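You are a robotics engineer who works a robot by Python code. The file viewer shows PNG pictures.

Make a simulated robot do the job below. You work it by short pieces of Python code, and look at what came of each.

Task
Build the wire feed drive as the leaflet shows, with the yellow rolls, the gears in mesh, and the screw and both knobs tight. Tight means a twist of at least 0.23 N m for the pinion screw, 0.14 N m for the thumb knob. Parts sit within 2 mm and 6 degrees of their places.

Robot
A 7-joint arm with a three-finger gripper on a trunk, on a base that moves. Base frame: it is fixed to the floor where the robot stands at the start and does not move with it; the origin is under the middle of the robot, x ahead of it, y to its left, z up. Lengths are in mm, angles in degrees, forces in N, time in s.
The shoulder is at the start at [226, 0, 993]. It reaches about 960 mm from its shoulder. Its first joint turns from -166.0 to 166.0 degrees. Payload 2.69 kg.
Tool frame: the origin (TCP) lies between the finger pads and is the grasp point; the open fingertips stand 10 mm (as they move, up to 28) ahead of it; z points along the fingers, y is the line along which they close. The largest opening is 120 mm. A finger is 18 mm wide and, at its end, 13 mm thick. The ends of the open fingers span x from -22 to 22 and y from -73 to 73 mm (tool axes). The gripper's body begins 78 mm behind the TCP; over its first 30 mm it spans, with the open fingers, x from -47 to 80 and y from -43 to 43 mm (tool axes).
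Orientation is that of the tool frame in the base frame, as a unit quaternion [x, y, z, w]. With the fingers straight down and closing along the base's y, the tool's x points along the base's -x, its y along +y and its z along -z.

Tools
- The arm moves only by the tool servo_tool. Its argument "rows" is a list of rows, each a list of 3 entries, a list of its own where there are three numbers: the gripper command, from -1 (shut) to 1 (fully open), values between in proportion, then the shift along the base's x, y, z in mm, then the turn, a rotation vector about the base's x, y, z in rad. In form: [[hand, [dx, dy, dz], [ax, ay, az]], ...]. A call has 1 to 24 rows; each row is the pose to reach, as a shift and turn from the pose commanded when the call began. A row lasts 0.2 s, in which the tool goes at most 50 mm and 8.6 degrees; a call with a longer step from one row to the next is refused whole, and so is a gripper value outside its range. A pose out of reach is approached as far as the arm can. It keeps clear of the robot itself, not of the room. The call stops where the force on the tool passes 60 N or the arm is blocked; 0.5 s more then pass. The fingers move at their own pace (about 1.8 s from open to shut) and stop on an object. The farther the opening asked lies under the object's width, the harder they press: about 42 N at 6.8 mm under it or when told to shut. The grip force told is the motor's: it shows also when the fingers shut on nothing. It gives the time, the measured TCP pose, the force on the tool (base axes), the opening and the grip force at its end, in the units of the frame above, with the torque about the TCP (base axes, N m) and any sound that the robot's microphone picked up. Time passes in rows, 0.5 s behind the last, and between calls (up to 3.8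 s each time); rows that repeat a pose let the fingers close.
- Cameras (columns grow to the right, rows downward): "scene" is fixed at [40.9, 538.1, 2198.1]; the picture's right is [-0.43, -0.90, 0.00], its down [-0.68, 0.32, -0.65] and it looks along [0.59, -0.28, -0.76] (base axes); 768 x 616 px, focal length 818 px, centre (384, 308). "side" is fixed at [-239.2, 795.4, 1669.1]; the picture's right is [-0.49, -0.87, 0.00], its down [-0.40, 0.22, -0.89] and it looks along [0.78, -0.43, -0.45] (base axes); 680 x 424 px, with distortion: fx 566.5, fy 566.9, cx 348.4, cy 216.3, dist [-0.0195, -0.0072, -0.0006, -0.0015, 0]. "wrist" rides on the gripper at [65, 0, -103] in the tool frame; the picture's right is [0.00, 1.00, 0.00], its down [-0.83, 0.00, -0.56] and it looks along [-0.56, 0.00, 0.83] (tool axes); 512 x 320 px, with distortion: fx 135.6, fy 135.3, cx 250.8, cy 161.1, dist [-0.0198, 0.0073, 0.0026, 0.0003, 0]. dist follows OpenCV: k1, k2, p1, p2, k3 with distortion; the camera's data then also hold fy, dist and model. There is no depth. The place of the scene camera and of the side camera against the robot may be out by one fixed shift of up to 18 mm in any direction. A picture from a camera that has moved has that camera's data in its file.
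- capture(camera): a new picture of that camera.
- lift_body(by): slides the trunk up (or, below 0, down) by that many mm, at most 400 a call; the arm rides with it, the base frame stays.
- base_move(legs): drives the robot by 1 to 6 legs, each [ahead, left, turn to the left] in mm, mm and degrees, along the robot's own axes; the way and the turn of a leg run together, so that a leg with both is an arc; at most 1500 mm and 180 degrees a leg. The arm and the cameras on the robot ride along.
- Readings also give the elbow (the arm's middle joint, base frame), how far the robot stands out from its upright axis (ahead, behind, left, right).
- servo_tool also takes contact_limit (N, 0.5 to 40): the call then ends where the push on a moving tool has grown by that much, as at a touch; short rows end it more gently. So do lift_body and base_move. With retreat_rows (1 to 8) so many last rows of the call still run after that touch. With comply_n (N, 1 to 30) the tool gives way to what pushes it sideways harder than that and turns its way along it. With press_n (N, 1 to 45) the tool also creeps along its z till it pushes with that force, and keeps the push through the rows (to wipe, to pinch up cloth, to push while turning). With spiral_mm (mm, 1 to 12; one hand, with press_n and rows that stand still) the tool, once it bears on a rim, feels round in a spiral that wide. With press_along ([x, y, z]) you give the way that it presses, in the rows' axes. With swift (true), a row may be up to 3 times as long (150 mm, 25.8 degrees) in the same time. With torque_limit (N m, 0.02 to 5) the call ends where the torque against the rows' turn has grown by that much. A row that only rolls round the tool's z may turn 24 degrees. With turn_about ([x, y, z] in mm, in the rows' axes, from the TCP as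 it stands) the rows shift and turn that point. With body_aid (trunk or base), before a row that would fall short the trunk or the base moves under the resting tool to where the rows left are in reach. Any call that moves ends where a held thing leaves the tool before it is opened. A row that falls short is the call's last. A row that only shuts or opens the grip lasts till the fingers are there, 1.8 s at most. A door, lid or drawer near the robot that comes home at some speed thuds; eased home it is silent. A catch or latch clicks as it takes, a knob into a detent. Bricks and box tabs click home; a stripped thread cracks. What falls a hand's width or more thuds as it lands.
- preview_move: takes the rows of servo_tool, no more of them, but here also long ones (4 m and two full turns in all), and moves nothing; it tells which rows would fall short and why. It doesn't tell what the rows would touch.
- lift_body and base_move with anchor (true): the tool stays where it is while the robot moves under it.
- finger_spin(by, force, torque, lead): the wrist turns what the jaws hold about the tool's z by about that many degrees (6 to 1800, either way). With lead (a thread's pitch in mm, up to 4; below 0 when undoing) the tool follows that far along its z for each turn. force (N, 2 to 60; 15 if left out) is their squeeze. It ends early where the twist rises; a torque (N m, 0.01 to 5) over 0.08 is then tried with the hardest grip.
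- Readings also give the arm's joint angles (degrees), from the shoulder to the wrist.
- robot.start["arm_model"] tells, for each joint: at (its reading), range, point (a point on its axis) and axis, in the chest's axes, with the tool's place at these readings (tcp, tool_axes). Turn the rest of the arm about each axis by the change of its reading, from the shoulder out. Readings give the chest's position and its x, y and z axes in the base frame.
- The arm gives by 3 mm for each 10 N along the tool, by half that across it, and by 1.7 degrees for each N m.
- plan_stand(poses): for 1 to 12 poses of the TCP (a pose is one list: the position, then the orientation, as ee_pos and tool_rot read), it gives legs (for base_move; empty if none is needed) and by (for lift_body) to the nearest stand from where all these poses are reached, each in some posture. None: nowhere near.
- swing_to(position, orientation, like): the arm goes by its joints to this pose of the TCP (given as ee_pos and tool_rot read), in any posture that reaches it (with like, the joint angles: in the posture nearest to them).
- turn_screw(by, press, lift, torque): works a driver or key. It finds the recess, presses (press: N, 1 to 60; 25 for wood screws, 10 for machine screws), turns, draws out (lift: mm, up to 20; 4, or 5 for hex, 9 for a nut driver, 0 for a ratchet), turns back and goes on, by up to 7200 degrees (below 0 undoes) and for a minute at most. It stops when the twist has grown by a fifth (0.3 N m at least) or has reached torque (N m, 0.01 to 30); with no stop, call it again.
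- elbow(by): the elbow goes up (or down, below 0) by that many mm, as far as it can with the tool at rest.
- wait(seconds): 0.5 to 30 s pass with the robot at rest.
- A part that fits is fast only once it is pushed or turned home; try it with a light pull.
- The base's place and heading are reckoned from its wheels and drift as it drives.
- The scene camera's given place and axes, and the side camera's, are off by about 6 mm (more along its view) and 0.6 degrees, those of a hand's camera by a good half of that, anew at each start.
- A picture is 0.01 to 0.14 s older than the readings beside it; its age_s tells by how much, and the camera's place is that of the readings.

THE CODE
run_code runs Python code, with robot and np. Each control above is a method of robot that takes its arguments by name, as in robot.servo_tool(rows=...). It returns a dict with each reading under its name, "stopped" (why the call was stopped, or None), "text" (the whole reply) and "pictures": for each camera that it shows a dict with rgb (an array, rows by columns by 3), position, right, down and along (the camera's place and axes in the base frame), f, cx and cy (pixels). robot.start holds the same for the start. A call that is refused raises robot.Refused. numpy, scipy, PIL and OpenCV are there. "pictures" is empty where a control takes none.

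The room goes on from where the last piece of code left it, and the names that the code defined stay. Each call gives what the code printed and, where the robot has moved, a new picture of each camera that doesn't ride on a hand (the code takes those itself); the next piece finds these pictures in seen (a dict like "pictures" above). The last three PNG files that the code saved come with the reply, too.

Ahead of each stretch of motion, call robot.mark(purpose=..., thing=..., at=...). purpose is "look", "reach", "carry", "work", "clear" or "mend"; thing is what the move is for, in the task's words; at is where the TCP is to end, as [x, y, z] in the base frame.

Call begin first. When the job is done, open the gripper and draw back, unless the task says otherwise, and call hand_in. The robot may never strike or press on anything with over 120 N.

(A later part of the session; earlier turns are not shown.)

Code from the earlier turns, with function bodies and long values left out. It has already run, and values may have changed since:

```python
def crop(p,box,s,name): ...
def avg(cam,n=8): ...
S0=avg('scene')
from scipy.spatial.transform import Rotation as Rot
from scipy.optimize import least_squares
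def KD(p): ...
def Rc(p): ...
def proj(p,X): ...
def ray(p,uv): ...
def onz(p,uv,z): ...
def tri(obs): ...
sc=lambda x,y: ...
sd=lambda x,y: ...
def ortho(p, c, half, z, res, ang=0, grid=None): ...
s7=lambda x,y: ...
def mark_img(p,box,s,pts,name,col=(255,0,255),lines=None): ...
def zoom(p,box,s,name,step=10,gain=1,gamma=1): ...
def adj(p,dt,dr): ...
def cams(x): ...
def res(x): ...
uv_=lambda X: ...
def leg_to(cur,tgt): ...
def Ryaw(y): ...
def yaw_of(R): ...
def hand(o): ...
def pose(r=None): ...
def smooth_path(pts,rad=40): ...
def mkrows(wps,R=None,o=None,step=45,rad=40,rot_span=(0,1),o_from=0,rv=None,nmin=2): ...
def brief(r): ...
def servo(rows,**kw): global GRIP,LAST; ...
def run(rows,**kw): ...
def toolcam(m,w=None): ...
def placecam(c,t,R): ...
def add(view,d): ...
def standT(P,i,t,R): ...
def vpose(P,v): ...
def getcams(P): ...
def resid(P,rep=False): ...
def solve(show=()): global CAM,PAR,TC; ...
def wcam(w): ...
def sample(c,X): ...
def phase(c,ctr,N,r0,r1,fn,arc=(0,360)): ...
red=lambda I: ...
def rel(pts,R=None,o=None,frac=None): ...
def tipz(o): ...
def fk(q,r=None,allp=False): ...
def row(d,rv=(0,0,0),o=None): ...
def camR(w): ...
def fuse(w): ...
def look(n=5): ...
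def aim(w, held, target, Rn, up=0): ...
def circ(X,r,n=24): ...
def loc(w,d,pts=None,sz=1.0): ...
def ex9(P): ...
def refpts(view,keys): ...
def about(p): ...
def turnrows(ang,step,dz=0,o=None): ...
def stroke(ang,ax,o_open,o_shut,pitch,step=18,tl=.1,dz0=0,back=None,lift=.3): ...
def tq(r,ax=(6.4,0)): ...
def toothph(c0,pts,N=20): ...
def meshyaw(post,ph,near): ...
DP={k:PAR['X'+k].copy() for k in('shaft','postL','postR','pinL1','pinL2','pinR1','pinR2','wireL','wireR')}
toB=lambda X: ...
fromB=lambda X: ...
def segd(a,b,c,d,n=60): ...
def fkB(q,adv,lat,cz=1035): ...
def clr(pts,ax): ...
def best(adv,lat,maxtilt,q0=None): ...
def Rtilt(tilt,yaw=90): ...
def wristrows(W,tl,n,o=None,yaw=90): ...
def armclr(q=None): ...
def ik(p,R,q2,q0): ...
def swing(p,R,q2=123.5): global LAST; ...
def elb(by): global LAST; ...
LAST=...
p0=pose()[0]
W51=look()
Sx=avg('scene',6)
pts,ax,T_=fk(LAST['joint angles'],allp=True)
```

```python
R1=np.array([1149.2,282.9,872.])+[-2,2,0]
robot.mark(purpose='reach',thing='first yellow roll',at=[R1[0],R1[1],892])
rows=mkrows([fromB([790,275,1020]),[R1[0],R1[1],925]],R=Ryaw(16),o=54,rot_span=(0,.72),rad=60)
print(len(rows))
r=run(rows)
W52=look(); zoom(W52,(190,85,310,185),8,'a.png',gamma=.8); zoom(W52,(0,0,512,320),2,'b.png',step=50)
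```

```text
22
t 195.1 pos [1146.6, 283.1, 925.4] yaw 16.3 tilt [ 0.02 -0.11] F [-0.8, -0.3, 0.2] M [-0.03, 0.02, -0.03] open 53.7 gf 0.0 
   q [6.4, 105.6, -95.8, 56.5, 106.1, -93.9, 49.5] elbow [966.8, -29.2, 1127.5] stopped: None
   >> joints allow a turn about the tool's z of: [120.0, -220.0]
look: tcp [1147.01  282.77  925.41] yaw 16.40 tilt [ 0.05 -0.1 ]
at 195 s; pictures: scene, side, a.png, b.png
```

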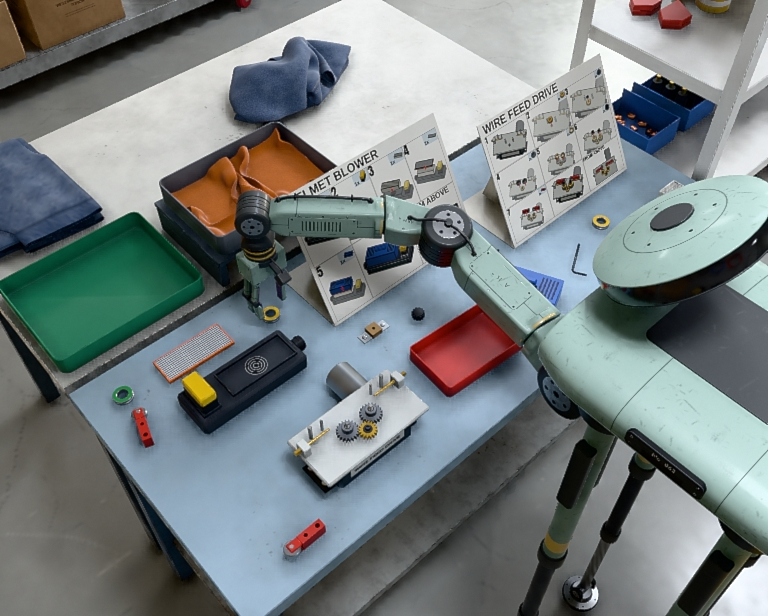

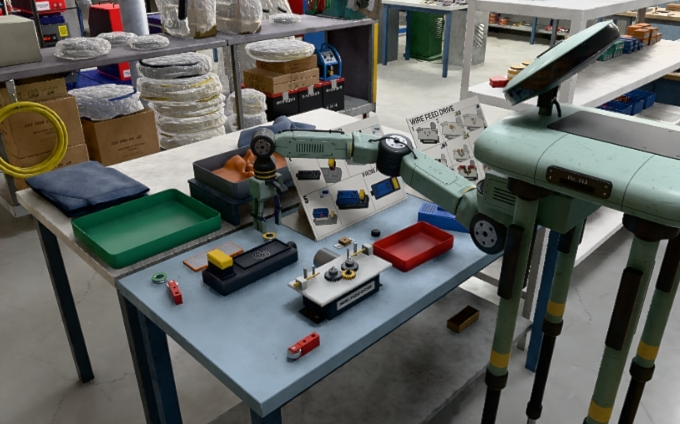

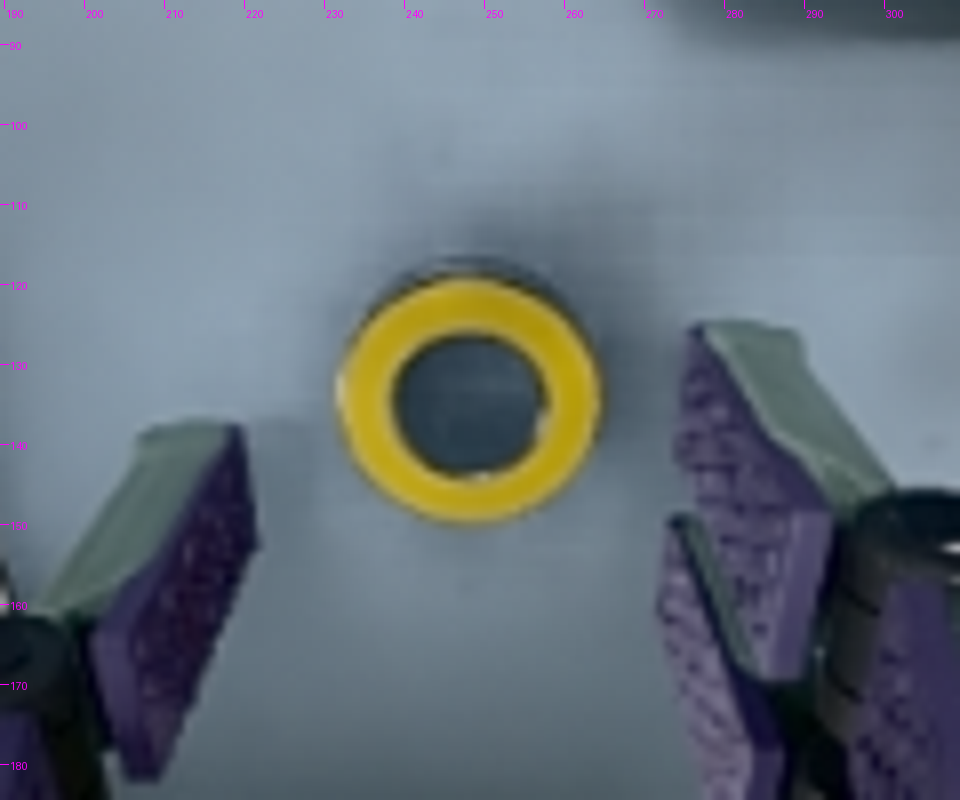

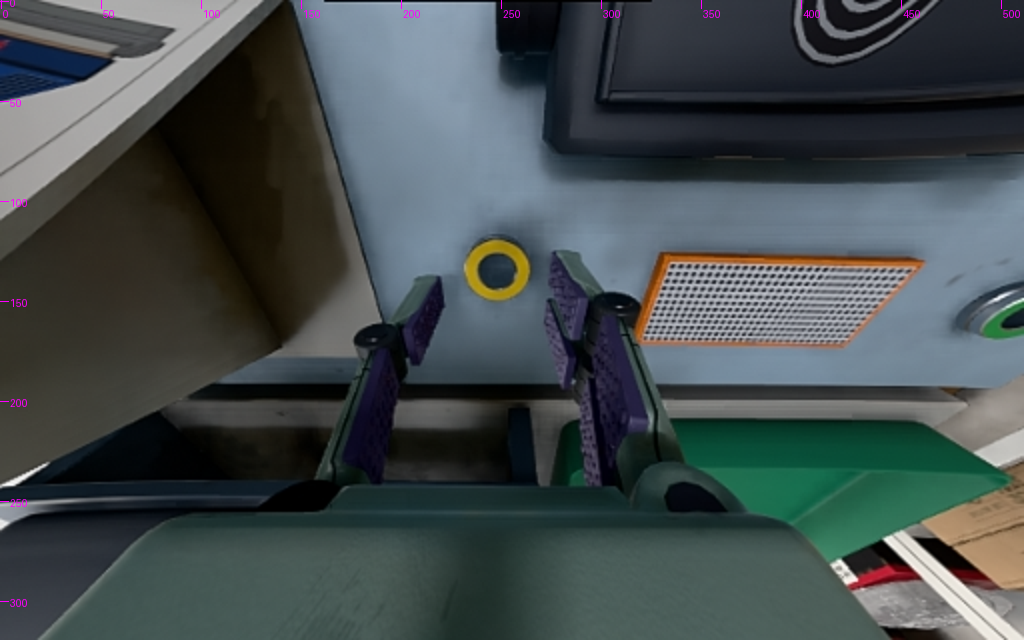

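```python
def ringfit(w,z,c0,ri=11,ro=19.5,arc=None):
    c=dict(TC); c['rgb']=w['rgb']; out=[]
    for r0,sg in ((ri,1),(ro,-1)):
        ctr=np.array(c0[:2],float); rad=r0
        for it in range(3):
            a=np.radians(np.arange(0,360,4.) if arc is None or sg==1 else arc); rr=np.linspace(rad-3,rad+3,61)
            X=np.stack([ctr[0]+np.outer(rr,np.cos(a)),ctr[1]+np.outer(rr,np.sin(a)),np.full((61,len(a)),z)],-1)
            s=sample(c,X); v=(s[...,0]+s[...,1])/2-s[...,2]; g=np.clip(np.gradient(v,axis=0)*sg,0,None)**3
            e=(g*rr[:,None]).sum(0)/(g.sum(0)+1e-9); P=ctr+np.c_[e*np.cos(a),e*np.sin(a)]
            f=least_squares(lambda p:np.hypot(*(P-p[:2]).T)-p[2],[*ctr,rad],loss='soft_l1',f_scale=.2); ctr,rad=f.x[:2],f.x[2]
        print('ring',ctr.round(2),'r %.2f rms %.2f'%(rad,f.fun.std())); out.append(np.r_[ctr,z,rad])
    return out
z=W52['tcp'][2]-872.5
rf=ringfit(W52,z,onz(TC,(248,135),z))
pts,ax,T_=fk(LAST['joint angles'],allp=True)
E1=(np.array([723,166,861.]),np.array([878,166,1119.]))
for dz in (0,-34): print(segd(toB(pts[5])+[0,0,dz],toB(pts[5]-ax[4]*360)+[0,0,dz],*E1,n=200))
print(np.round([toB(p) for p in pts]))
```

```text
ring [-0.41  0.59] r 12.08 rms 0.07
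ring [-0.34  0.64] r 19.12 rms 0.07
100.46381978531574
85.96842489072326
[[ 225.    6. 1134.]
 [ 225.    6. 1034.]
 [ 329.   -6. 1063.]
 [ 575.    2. 1128.]
 [ 674.   68. 1145.]
 [ 832.  254. 1162.]
 [ 832.  254. 1092.]
 [ 832.  254.  926.]]
at 195 s; pictures: none, as the robot has not moved
```

```python
d=W52['R'].apply([-0.37,0.2,0]); dz=891.3-W52['tcp'][2]
r=servo([row([d[0],d[1],dz*.45]),row([d[0],d[1],dz*.85],o=50),row([d[0],d[1],dz],o=48),row([d[0],d[1],dz],o=33.5),row([d[0],d[1],dz],o=33.5)])
W53=look(); zoom(W53,(190,95,310,195),8,'a.png',gamma=.8)
z=W53['tcp'][2]-872.5
rf=ringfit(W53,z,(0,0),ri=12,ro=19,arc=np.r_[-50:50:4.,130:230:4.])
```

```text
t 197.0 pos [1147.9, 284.8, 891.0] yaw 15.9 tilt [0.1  0.13] F [-0.8, 0.5, -0.6] M [-0.08, 0.0, 0.02] open 39.0 gf 27.1 
   q [7.1, 102.7, -96.2, 58.5, 104.0, -91.4, 51.0] elbow [975.1, -31.0, 1108.7] stopped: None
   >> mean force: [-0.19, -0.46, 0.29]
   >> joints allow a turn about the tool's z of: [120.0, -220.0]
look: tcp [1147.33  284.67  890.79] yaw 15.97 tilt [ 0.17 -0.01]
ring [0.11 0.31] r 12.08 rms 0.07
ring [0.18 0.32] r 19.01 rms 0.05
at 197 s; pictures: scene, side, a.png
```

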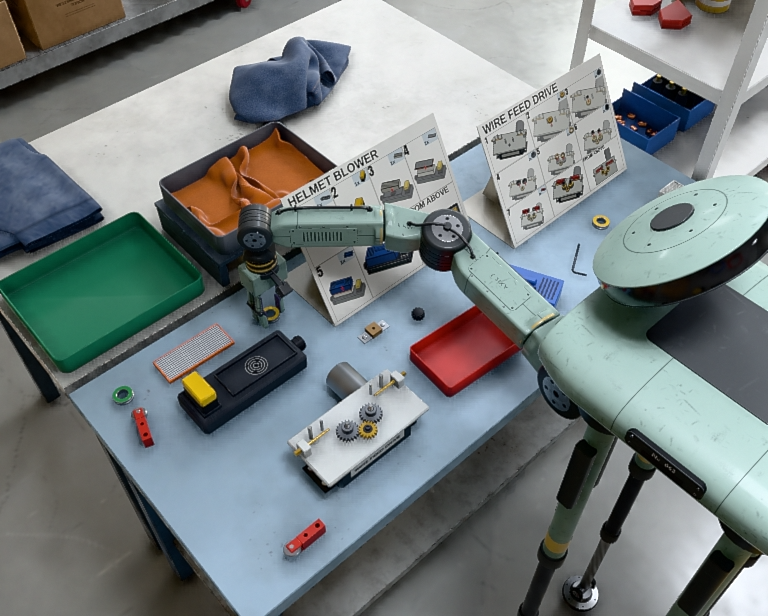

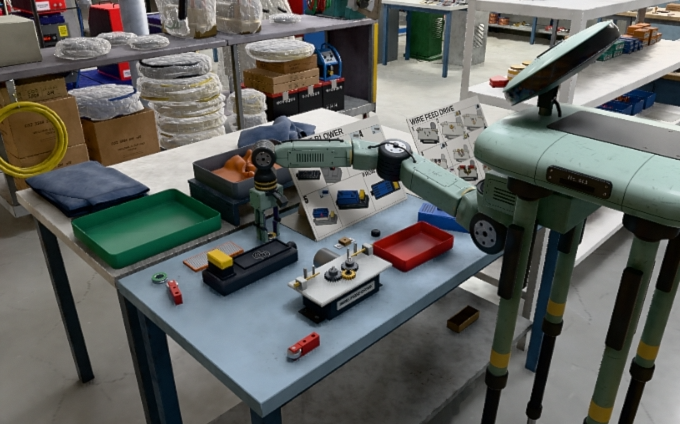

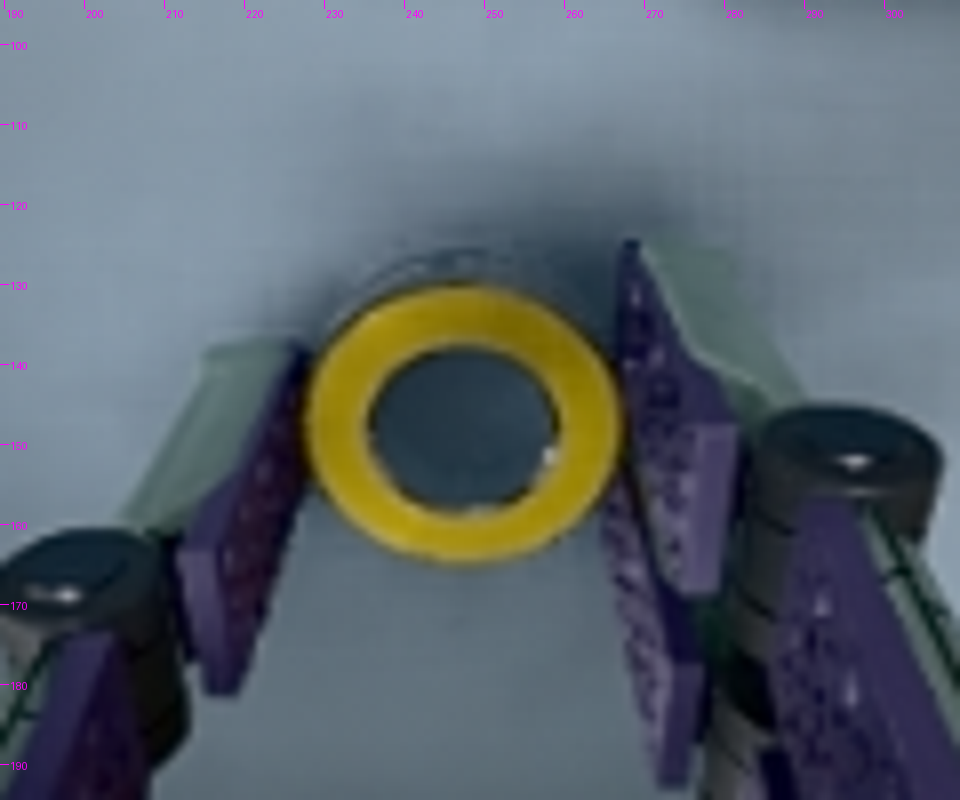

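```python
HR=np.array([0.15,0.32,18.3]); OFF=np.array([-1.5,1.6,0])
PL=DP['postL']+OFF
robot.mark(purpose='carry',thing='first yellow roll onto the left gear',at=[PL[0],PL[1],975])
p0=pose()[0]
rows=mkrows([[p0[0]-5,p0[1]+3,985],[PL[0]+50,PL[1]+5,1045],[PL[0],PL[1],1030],[PL[0],PL[1],1002]],R=Ryaw(62),rot_span=(.4,.9),rad=50)
print(len(rows)); r=run(rows)
W54=look(); zoom(W54,(160,65,340,205),6,'a.png',gamma=.8)
rf=ringfit(W54,18.3,(0,0),ri=12,ro=19,arc=np.r_[-50:50:4.,130:230:4.])
for k in DP: print(k,proj(wcam(W54),DP[k]+OFF))
```

```text
12
t 199.9 pos [768.1, 268.9, 1001.7] yaw 62.3 tilt [ 0.31 -0.08] F [0.1, -0.4, -0.5] M [-0.01, 0.0, 0.02] open 39.0 gf 27.4 
   q [7.0, 113.1, -73.1, 111.9, 117.7, -96.2, 63.7] elbow [950.9, -37.8, 1185.1] stopped: None
   >> joints allow a turn about the tool's z of: [110.0, -240.0]
look: tcp [ 767.65  268.75 1002.1 ] yaw 62.25 tilt [ 0.38 -0.21]
ring [0.05 0.34] r 12.22 rms 0.08
ring [0.13 0.35] r 18.81 rms 0.09
shaft [245.44 102.58]
postL [247.63 141.07]
postR [205.64 102.33]
pinL1 [257.82 187.76]
pinL2 [244.34 174.47]
pinR1 [125.45  84.18]
pinR2 [157.72 105.65]
wireL [250.66 158.77]
wireR [177.67  95.25]
washer [245.38 102.88]
at 200 s; pictures: scene, side, a.png
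```

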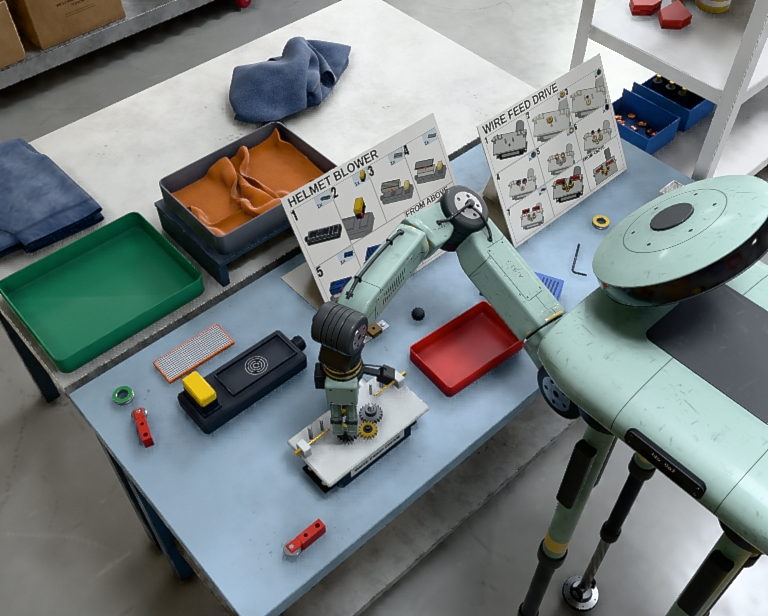

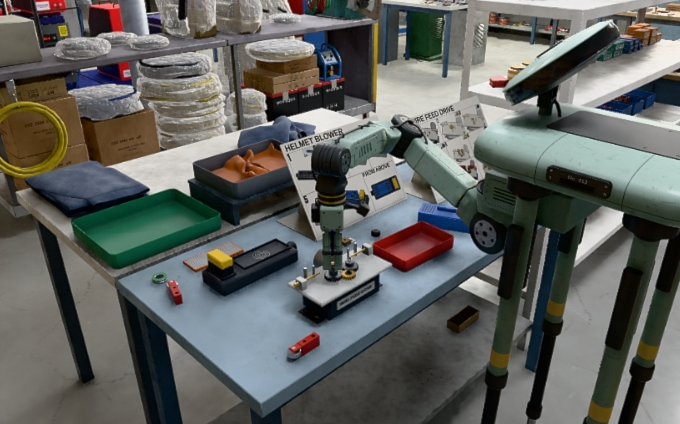

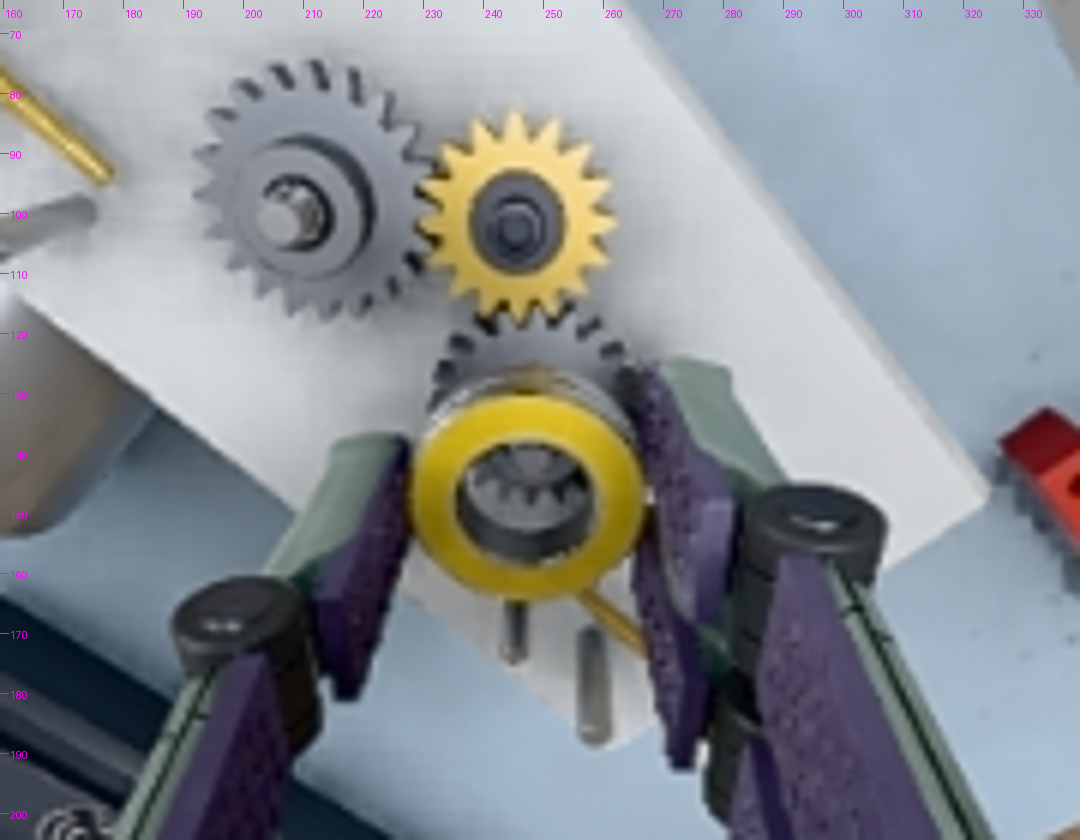

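```python
zoom(W54,(195,80,285,195),10,'a.png',gamma=.8)
T=loc(W54,{'washer':(245.6,101.3),'postR':(206.2,101.6),'pinL1':(258.5,186.2),'pinL2':(244.9,173.3),'wireR':(177.6,94.2)},DP); st=T(DP['postL']-[0,0,9]); print(st)
```

```text
loc [ 2.36 -0.88  0.9   0.08  0.02 -0.11] res [ 0.08  0.36 -0.16 -0.57 -0.29  0.45 -0.18  0.07  0.44 -0.08]
[ 1.17  0.72 46.2 ]
at 200 s; pictures: a.png
```

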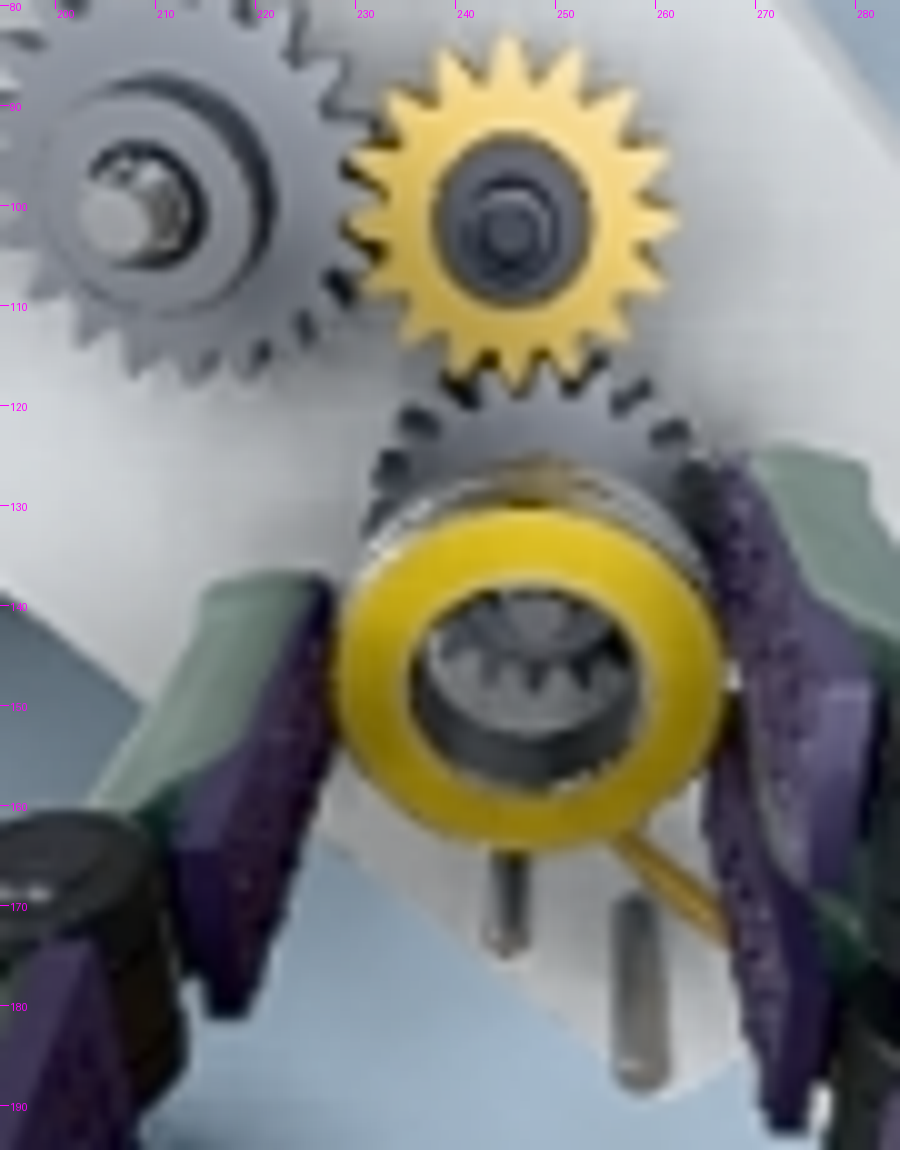

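```python
def lev(w,y=None,k=.7):
    y=yaw_of(w['R']) if y is None else y
    rv=(Ryaw(yaw_of(w['R']))*w['R'].inv()).as_rotvec()*k
    return Rot.from_rotvec([0,0,np.radians(y-yaw_of(w['R']))])*Rot.from_rotvec(rv)*w['R']
d,rv=aim(W54,[0.12,0.33,30.3],st,lev(W54)); print(d,np.degrees(rv))
rows=[row([d[0],d[1],-z],rv) for z in (4,8,11,13,15,17,19,21,23,25,27,28.5,30,31)]
r=servo(rows,contact_limit=6)
W55=look(); zoom(W55,(200,95,300,195),9,'a.png',gamma=.7)
rf=ringfit(W55,18.3,(0,0),ri=12,ro=19,arc=np.r_[-50:50:4.,130:230:4.])
```

```text
[ -0.59  -0.89 -15.9 ] [0.15 0.27 0.  ]
t 203.1 pos [767.2, 267.5, 976.9] yaw 62.3 tilt [-0.06  0.1 ] F [0.7, 0.8, 0.1] M [0.02, -0.02, -0.02] open 39.0 gf 27.8 
   q [7.6, 111.5, -75.4, 114.5, 115.7, -93.4, 64.5] elbow [952.9, -37.9, 1172.8] stopped: stopped in row 14: the force on the tool changed by as much as was asked; the commanded pose now lies on the row's line, as far along as the tool got
   >> joints allow a turn about the tool's z of: [110.0, -240.0]
   >> stopped in row 14: the force on the tool changed by as much as was asked; the commanded pose now lies on the row's line, as far along as the tool got
look: tcp [766.15 267.43 976.29] yaw 62.22 tilt [-0.13  0.05]
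ring [0.04 0.34] r 12.18 rms 0.11
ring [0.07 0.42] r 18.85 rms 0.08
at 203 s; pictures: scene, side, a.png
```

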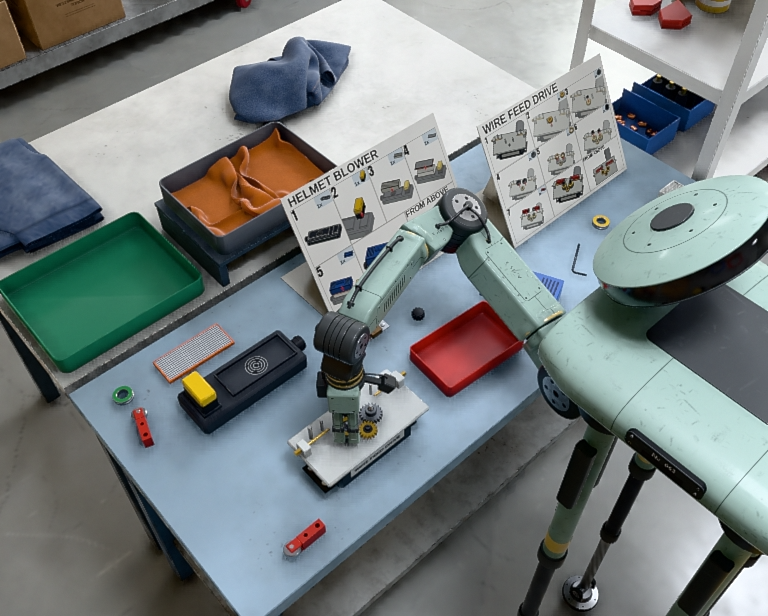

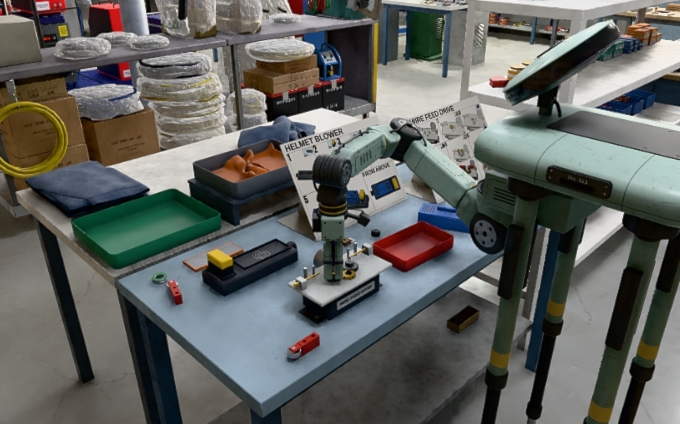

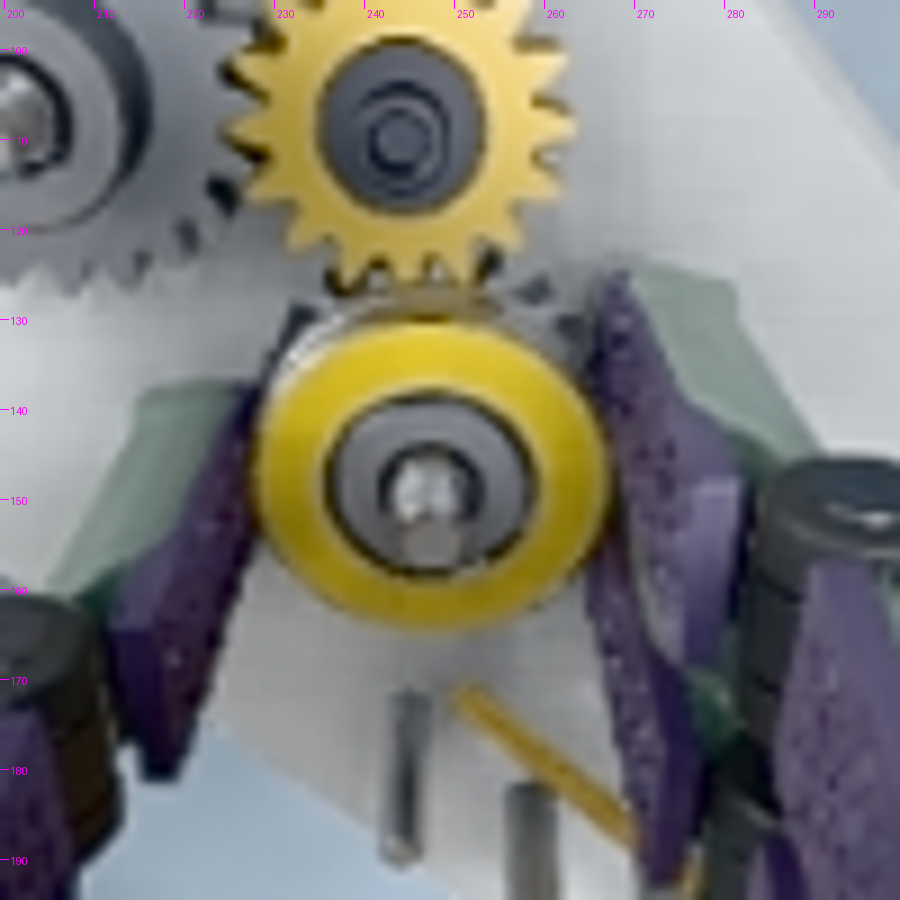

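```python
p0=pose()[0]
robot.mark(purpose='clear',thing='first yellow roll',at=[p0[0],p0[1],1010])
r=servo([row([0,0,0],o=47),row([0,0,10],o=47),row([0,0,34],o=50)])
W56=look(); zoom(W56,(190,75,310,195),8,'b.png',gamma=.7)
R2=np.array([1078.1,-523.8,872])+[-1.5,1.5,0]
robot.mark(purpose='reach',thing='second yellow roll',at=[R2[0],R2[1],891])
rows=mkrows([[p0[0]+10,p0[1]-15,1040],[960,-110,1035],[R2[0]-10,R2[1]+15,1000],[R2[0],R2[1],925]],R=Ryaw(85),o=54,rad=70)
print(len(rows),robot.preview_move(rows=rows[-24:])['text'])
r=run(rows)
W57=look(); zoom(W57,(190,85,310,185),8,'a.png',gamma=.8)
```

```text
t 204.6 pos [766.3, 266.9, 1010.1] yaw 62.3 tilt [-0.06  0.1 ] F [0.5, -0.7, -0.1] M [-0.01, 0.02, 0.01] open 50.4 gf 0.0 
   q [7.4, 113.3, -71.9, 111.6, 118.5, -96.7, 63.7] elbow [950.9, -39.8, 1185.9] stopped: None
   >> joints allow a turn about the tool's z of: [110.0, -240.0]
look: tcp [ 766.39  266.74 1010.24] yaw 62.22 tilt [-0.08  0.12]
22 every row is in reach
t 209.5 pos [1077.5, -522.1, 925.7] yaw 85.1 tilt [ 0.06 -0.41] F [0.1, -0.5, -0.4] M [0.0, 0.01, 0.0] open 54.5 gf 0.1 
   q [96.8, 100.5, -83.8, 76.1, 98.5, -98.4, -88.4] elbow [725.9, -464.2, 1103.3] stopped: None
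   >> joints allow a turn about the tool's z of: [250.0, -80.0]
look: tcp [1077.   -521.59  925.71] yaw 85.03 tilt [ 0.06 -0.34]
at 209 s; pictures: scene, side, b.png, a.png
```

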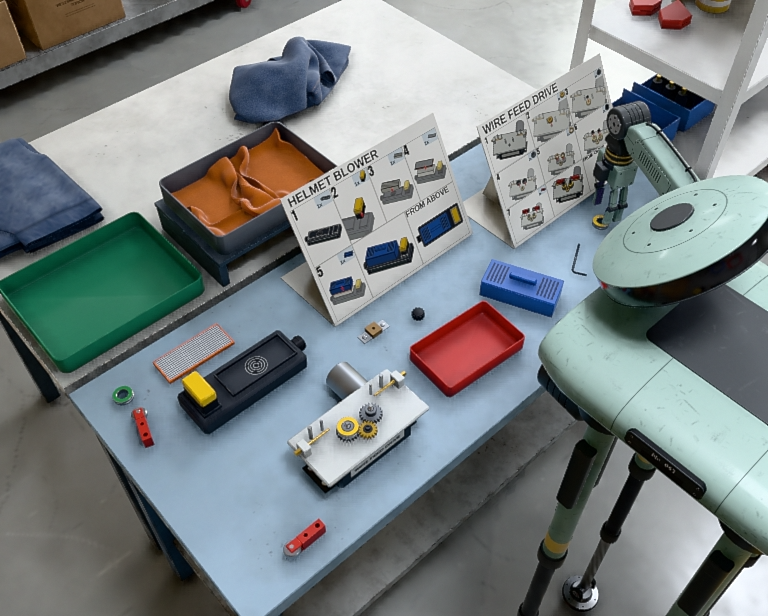

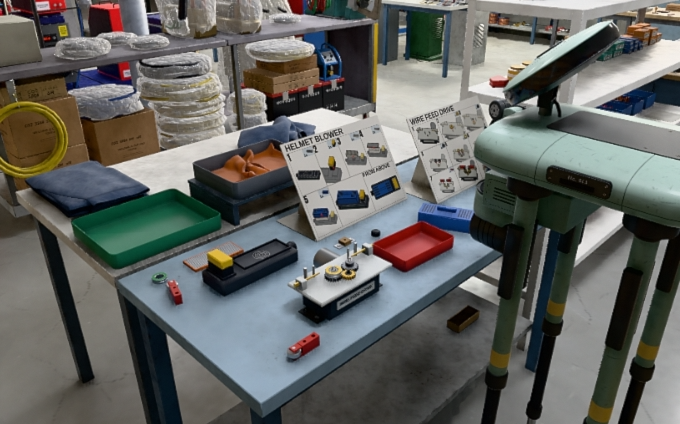

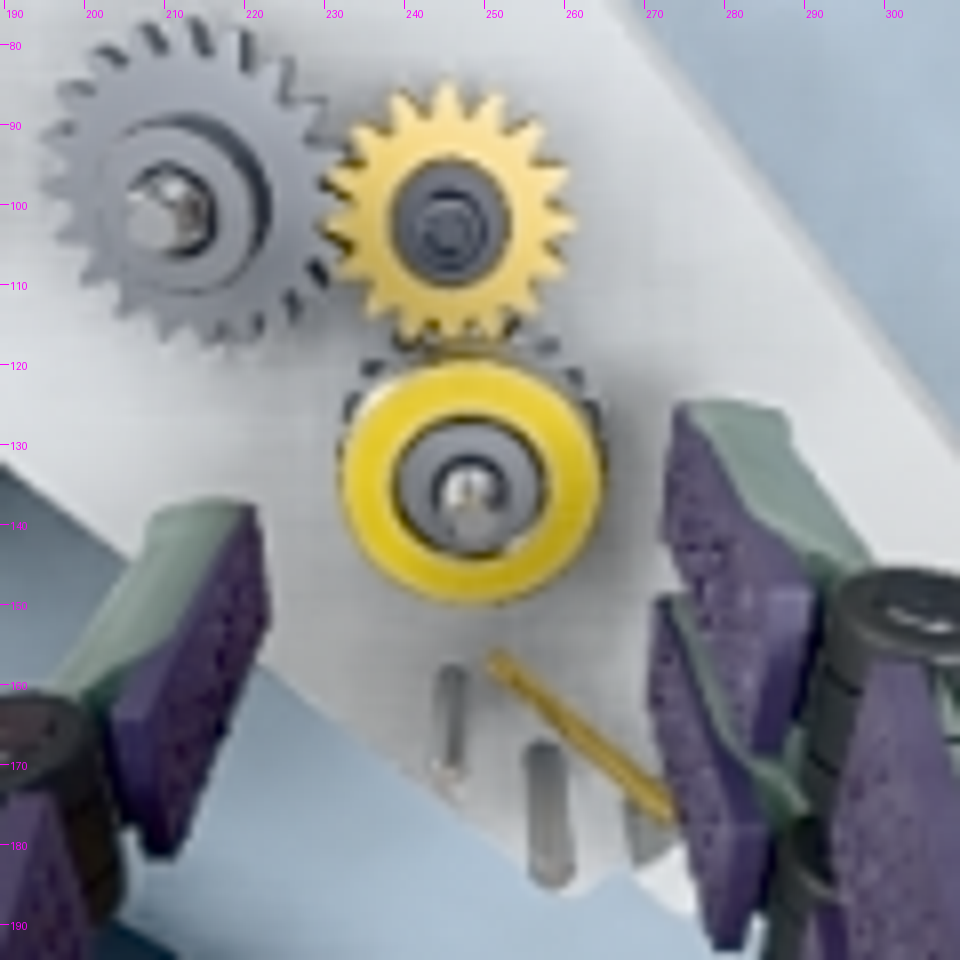

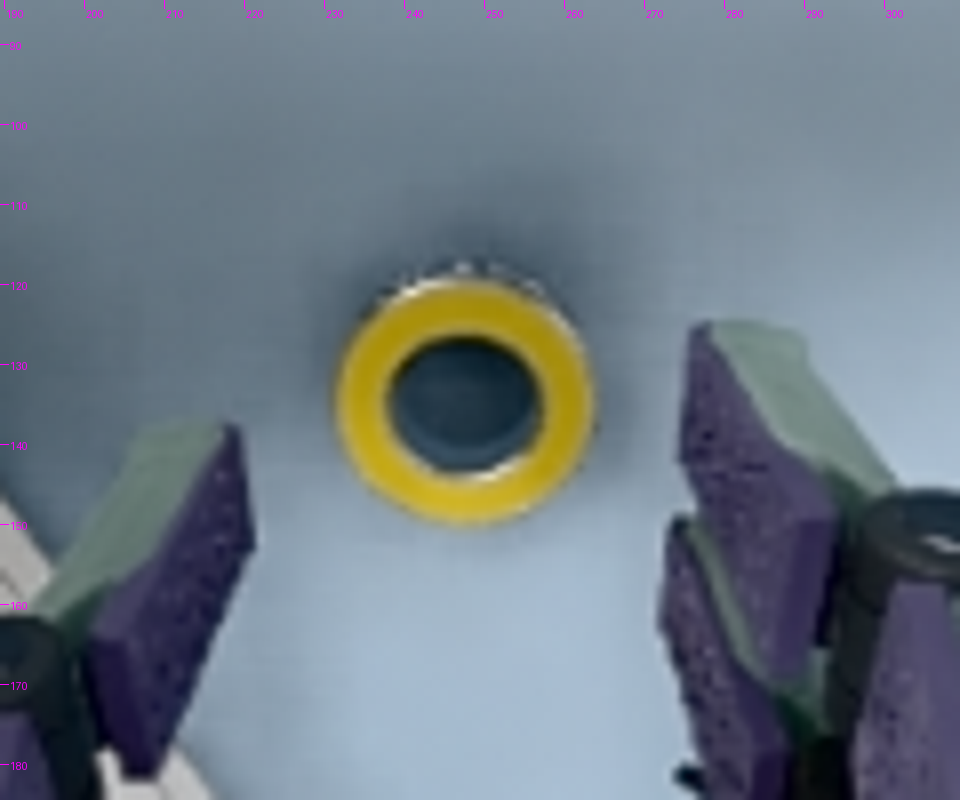

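```python
z=W57['tcp'][2]-872.5
rf=ringfit(W57,z,onz(TC,(248,135),z)); c=(rf[0]+rf[1])[:3]/2
d,rv=aim(W57,[0,0.35,18.6],c,lev(W57)); print(d,np.degrees(rv))
r=servo([row([d[0],d[1],d[2]*.45],rv),row([d[0],d[1],d[2]*.85],rv,o=50),row(d,rv,o=48),row(d,rv,o=33.5)])
W58=look(); zoom(W58,(190,95,310,195),8,'a.png',gamma=.8)
z=W58['tcp'][2]-872.5
rf=ringfit(W58,z,(0,0),ri=12,ro=19,arc=np.r_[-50:50:4.,130:230:4.]); print(z)
zoom(W57,(0,0,512,320),2,'b.png',step=50)
```

```text
ring [-0.94 -0.01] r 12.12 rms 0.08
ring [-0.92 -0.1 ] r 18.93 rms 0.10
[  0.53   0.6  -34.62] [0.24 0.04 0.  ]
t 211.1 pos [1077.3, -521.9, 890.0] yaw 84.9 tilt [-0.16  0.01] F [0.2, 0.3, -0.7] M [0.04, -0.04, -0.01] open 39.1 gf 28.3 
   q [97.3, 97.9, -85.9, 77.8, 96.9, -95.8, -87.7] elbow [723.2, -470.6, 1084.5] stopped: None
   >> joints allow a turn about the tool's z of: [260.0, -80.0]
look: tcp [1077.   -521.33  890.1 ] yaw 85.03 tilt [0.   0.17]
ring [0.4  0.03] r 12.10 rms 0.09
ring [0.35 0.08] r 18.89 rms 0.06
17.59503490415409
at 211 s; pictures: scene, side, a.png, b.png
```

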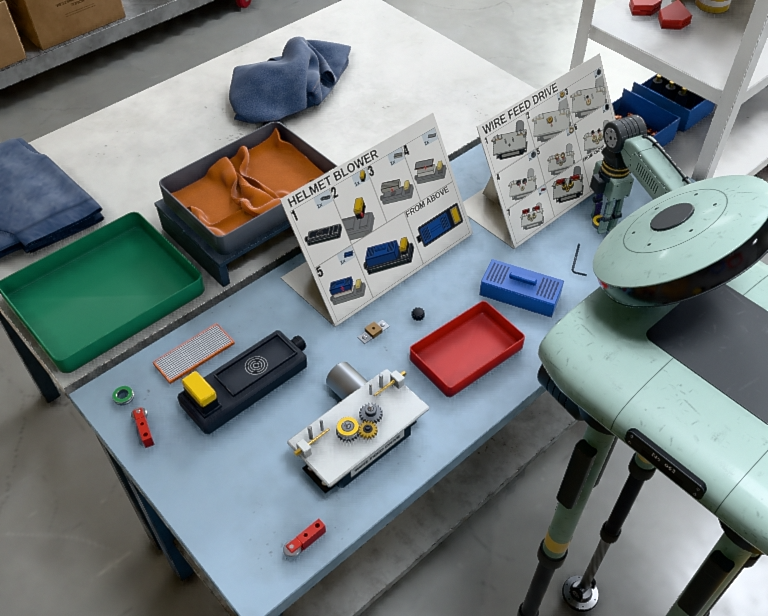

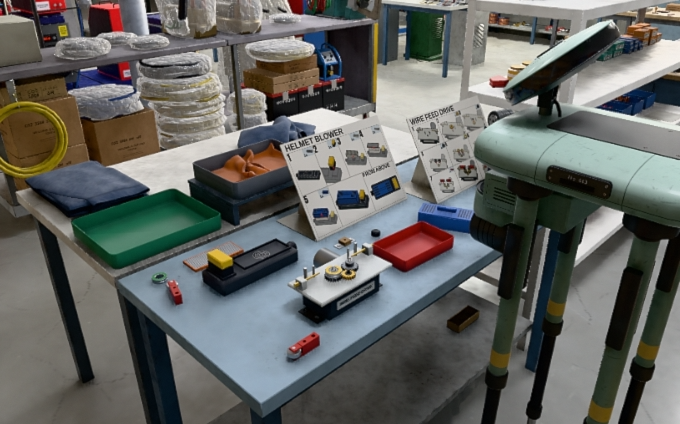

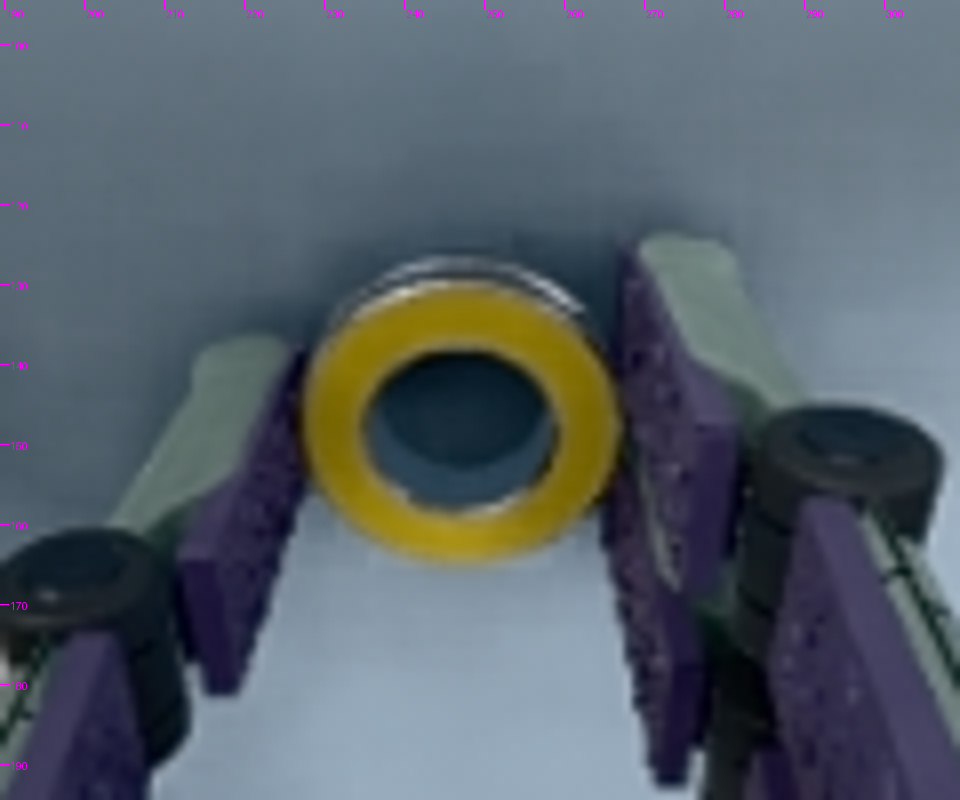

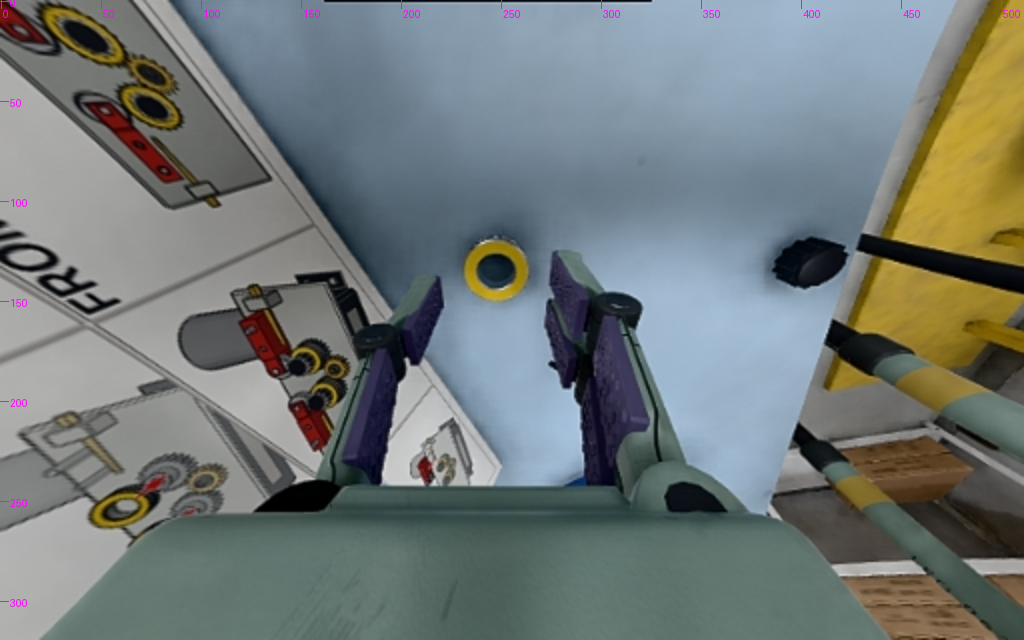

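```python
OFF=np.array([-2.0,1.2,0]); PR=DP['postR']+OFF
robot.mark(purpose='carry',thing='second yellow roll onto the right gear',at=[PR[0],PR[1],975])
p0=pose()[0]
rows=mkrows([[p0[0]-5,p0[1]+5,1000],[960,-110,1035],[PR[0],PR[1],1040],[PR[0],PR[1],1001]],R=Ryaw(140),rot_span=(.15,.9),rad=60,step=48)
print(len(rows)); r=run(rows)
W59=look(); zoom(W59,(195,55,295,195),8,'a.png',gamma=.8)
rf=ringfit(W59,17.8,(0,0),ri=12,ro=19,arc=np.r_[-50:50:4.,130:230:4.])
for k in DP: print(k,proj(wcam(W59),DP[k]+OFF))
```

```text
20
t 215.6 pos [782.6, 214.3, 1002.5] yaw 140.1 tilt [ 0.22 -0.08] F [0.1, 0.1, 0.0] M [-0.02, 0.0, 0.04] open 39.1 gf 27.3 
   q [16.4, 111.1, -67.9, 119.8, 119.3, -97.3, -14.6] elbow [962.5, -91.8, 1175.0] stopped: None
   >> joints allow a turn about the tool's z of: [190.0, -160.0]
look: tcp [ 782.83  214.96 1002.07] yaw 140.09 tilt [ 0.06 -0.  ]
ring [-0.04  0.08] r 12.24 rms 0.14
ring [-0.85  1.13] r 19.68 rms 0.95
shaft [250.73 158.32]
postL [223.86 174.02]
postR [247.63 141.38]
pinL1 [180.11 191.04]
pinL2 [188.25 176.93]
pinR1 [248.4   66.69]
pinR2 [233.09  95.58]
wireL [204.22 172.58]
wireR [244.92 106.8 ]
washer [250.73 158.98]
at 216 s; pictures: scene, side, a.png
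```

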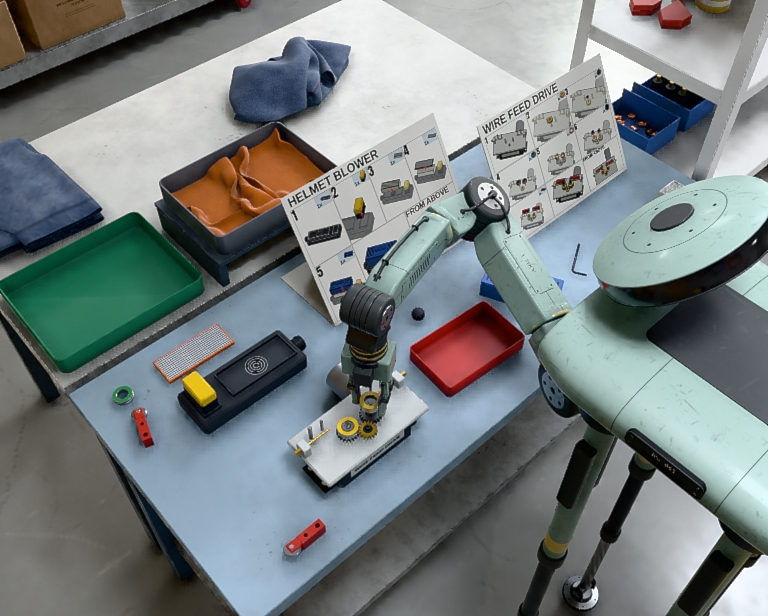

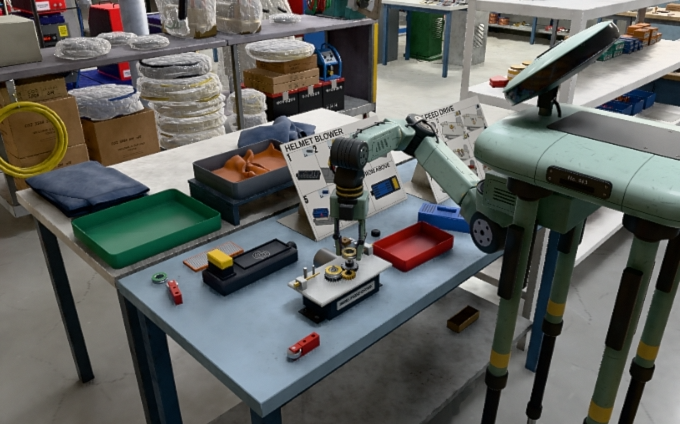

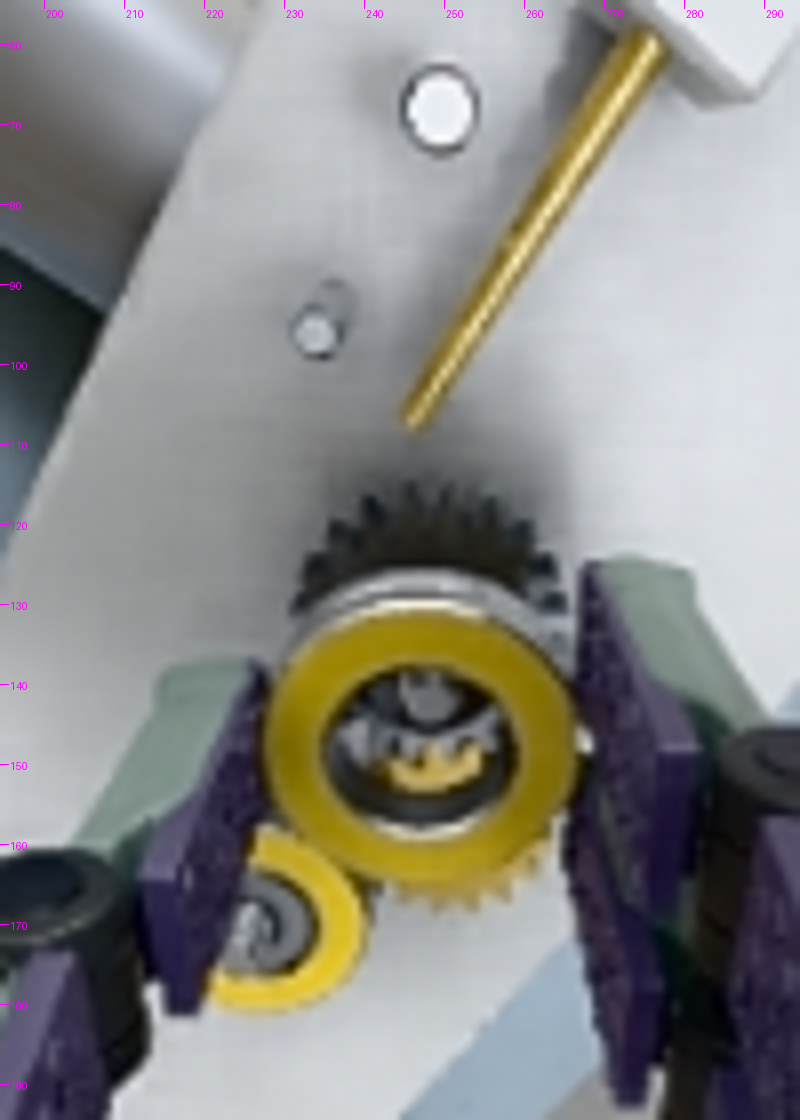

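```python
T=loc(W59,{'pinR1':(249.5,67.8),'pinR2':(233.8,96.1),'wireR':(245.6,107.5),'postR':(248.0,141.6)},DP); st=T(DP['postR']-[0,0,10]); print(st)
d,rv=aim(W59,[0.1,0.1,29.8],st,lev(W59)); print(d,np.degrees(rv))
assert np.hypot(d[0],d[1])<2
rows=[row([d[0],d[1],-z],rv) for z in (4,8,11,13,15,17,19,21,23,25,27,28.5,30,31,32)]
r=servo(rows,contact_limit=6)
W60=look(); zoom(W60,(200,95,300,195),9,'a.png',gamma=.7)
```

```text
loc [ 2.91 -1.13  0.53 -0.   -0.    0.03] res [-0.25 -0.11  0.12  0.16 -0.03 -0.16  0.23  0.12]
[-0.51  0.93 45.89]
[ -0.96  -0.24 -16.09] [0.   0.04 0.  ]
t 218.8 pos [782.6, 215.3, 975.1] yaw 140.1 tilt [ 0.22 -0.08] F [0.0, 0.0, -1.0] M [0.03, 0.02, -0.02] open 39.1 gf 27.9 
   q [16.2, 109.1, -70.6, 122.1, 116.4, -95.4, -13.5] elbow [970.4, -91.5, 1162.4] stopped: stopped in row 14: the force on the tool changed by as much as was asked; the commanded pose now lies on the row's line, as far along as the tool got
   >> joints allow a turn about the tool's z of: [190.0, -160.0]
   >> stopped in row 14: the force on the tool changed by as much as was asked; the commanded pose now lies on the row's line, as far along as the tool got
look: tcp [782.01 215.41 975.21] yaw 140.23 tilt [0.1  0.01]
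at 219 s; pictures: scene, side, a.png
```

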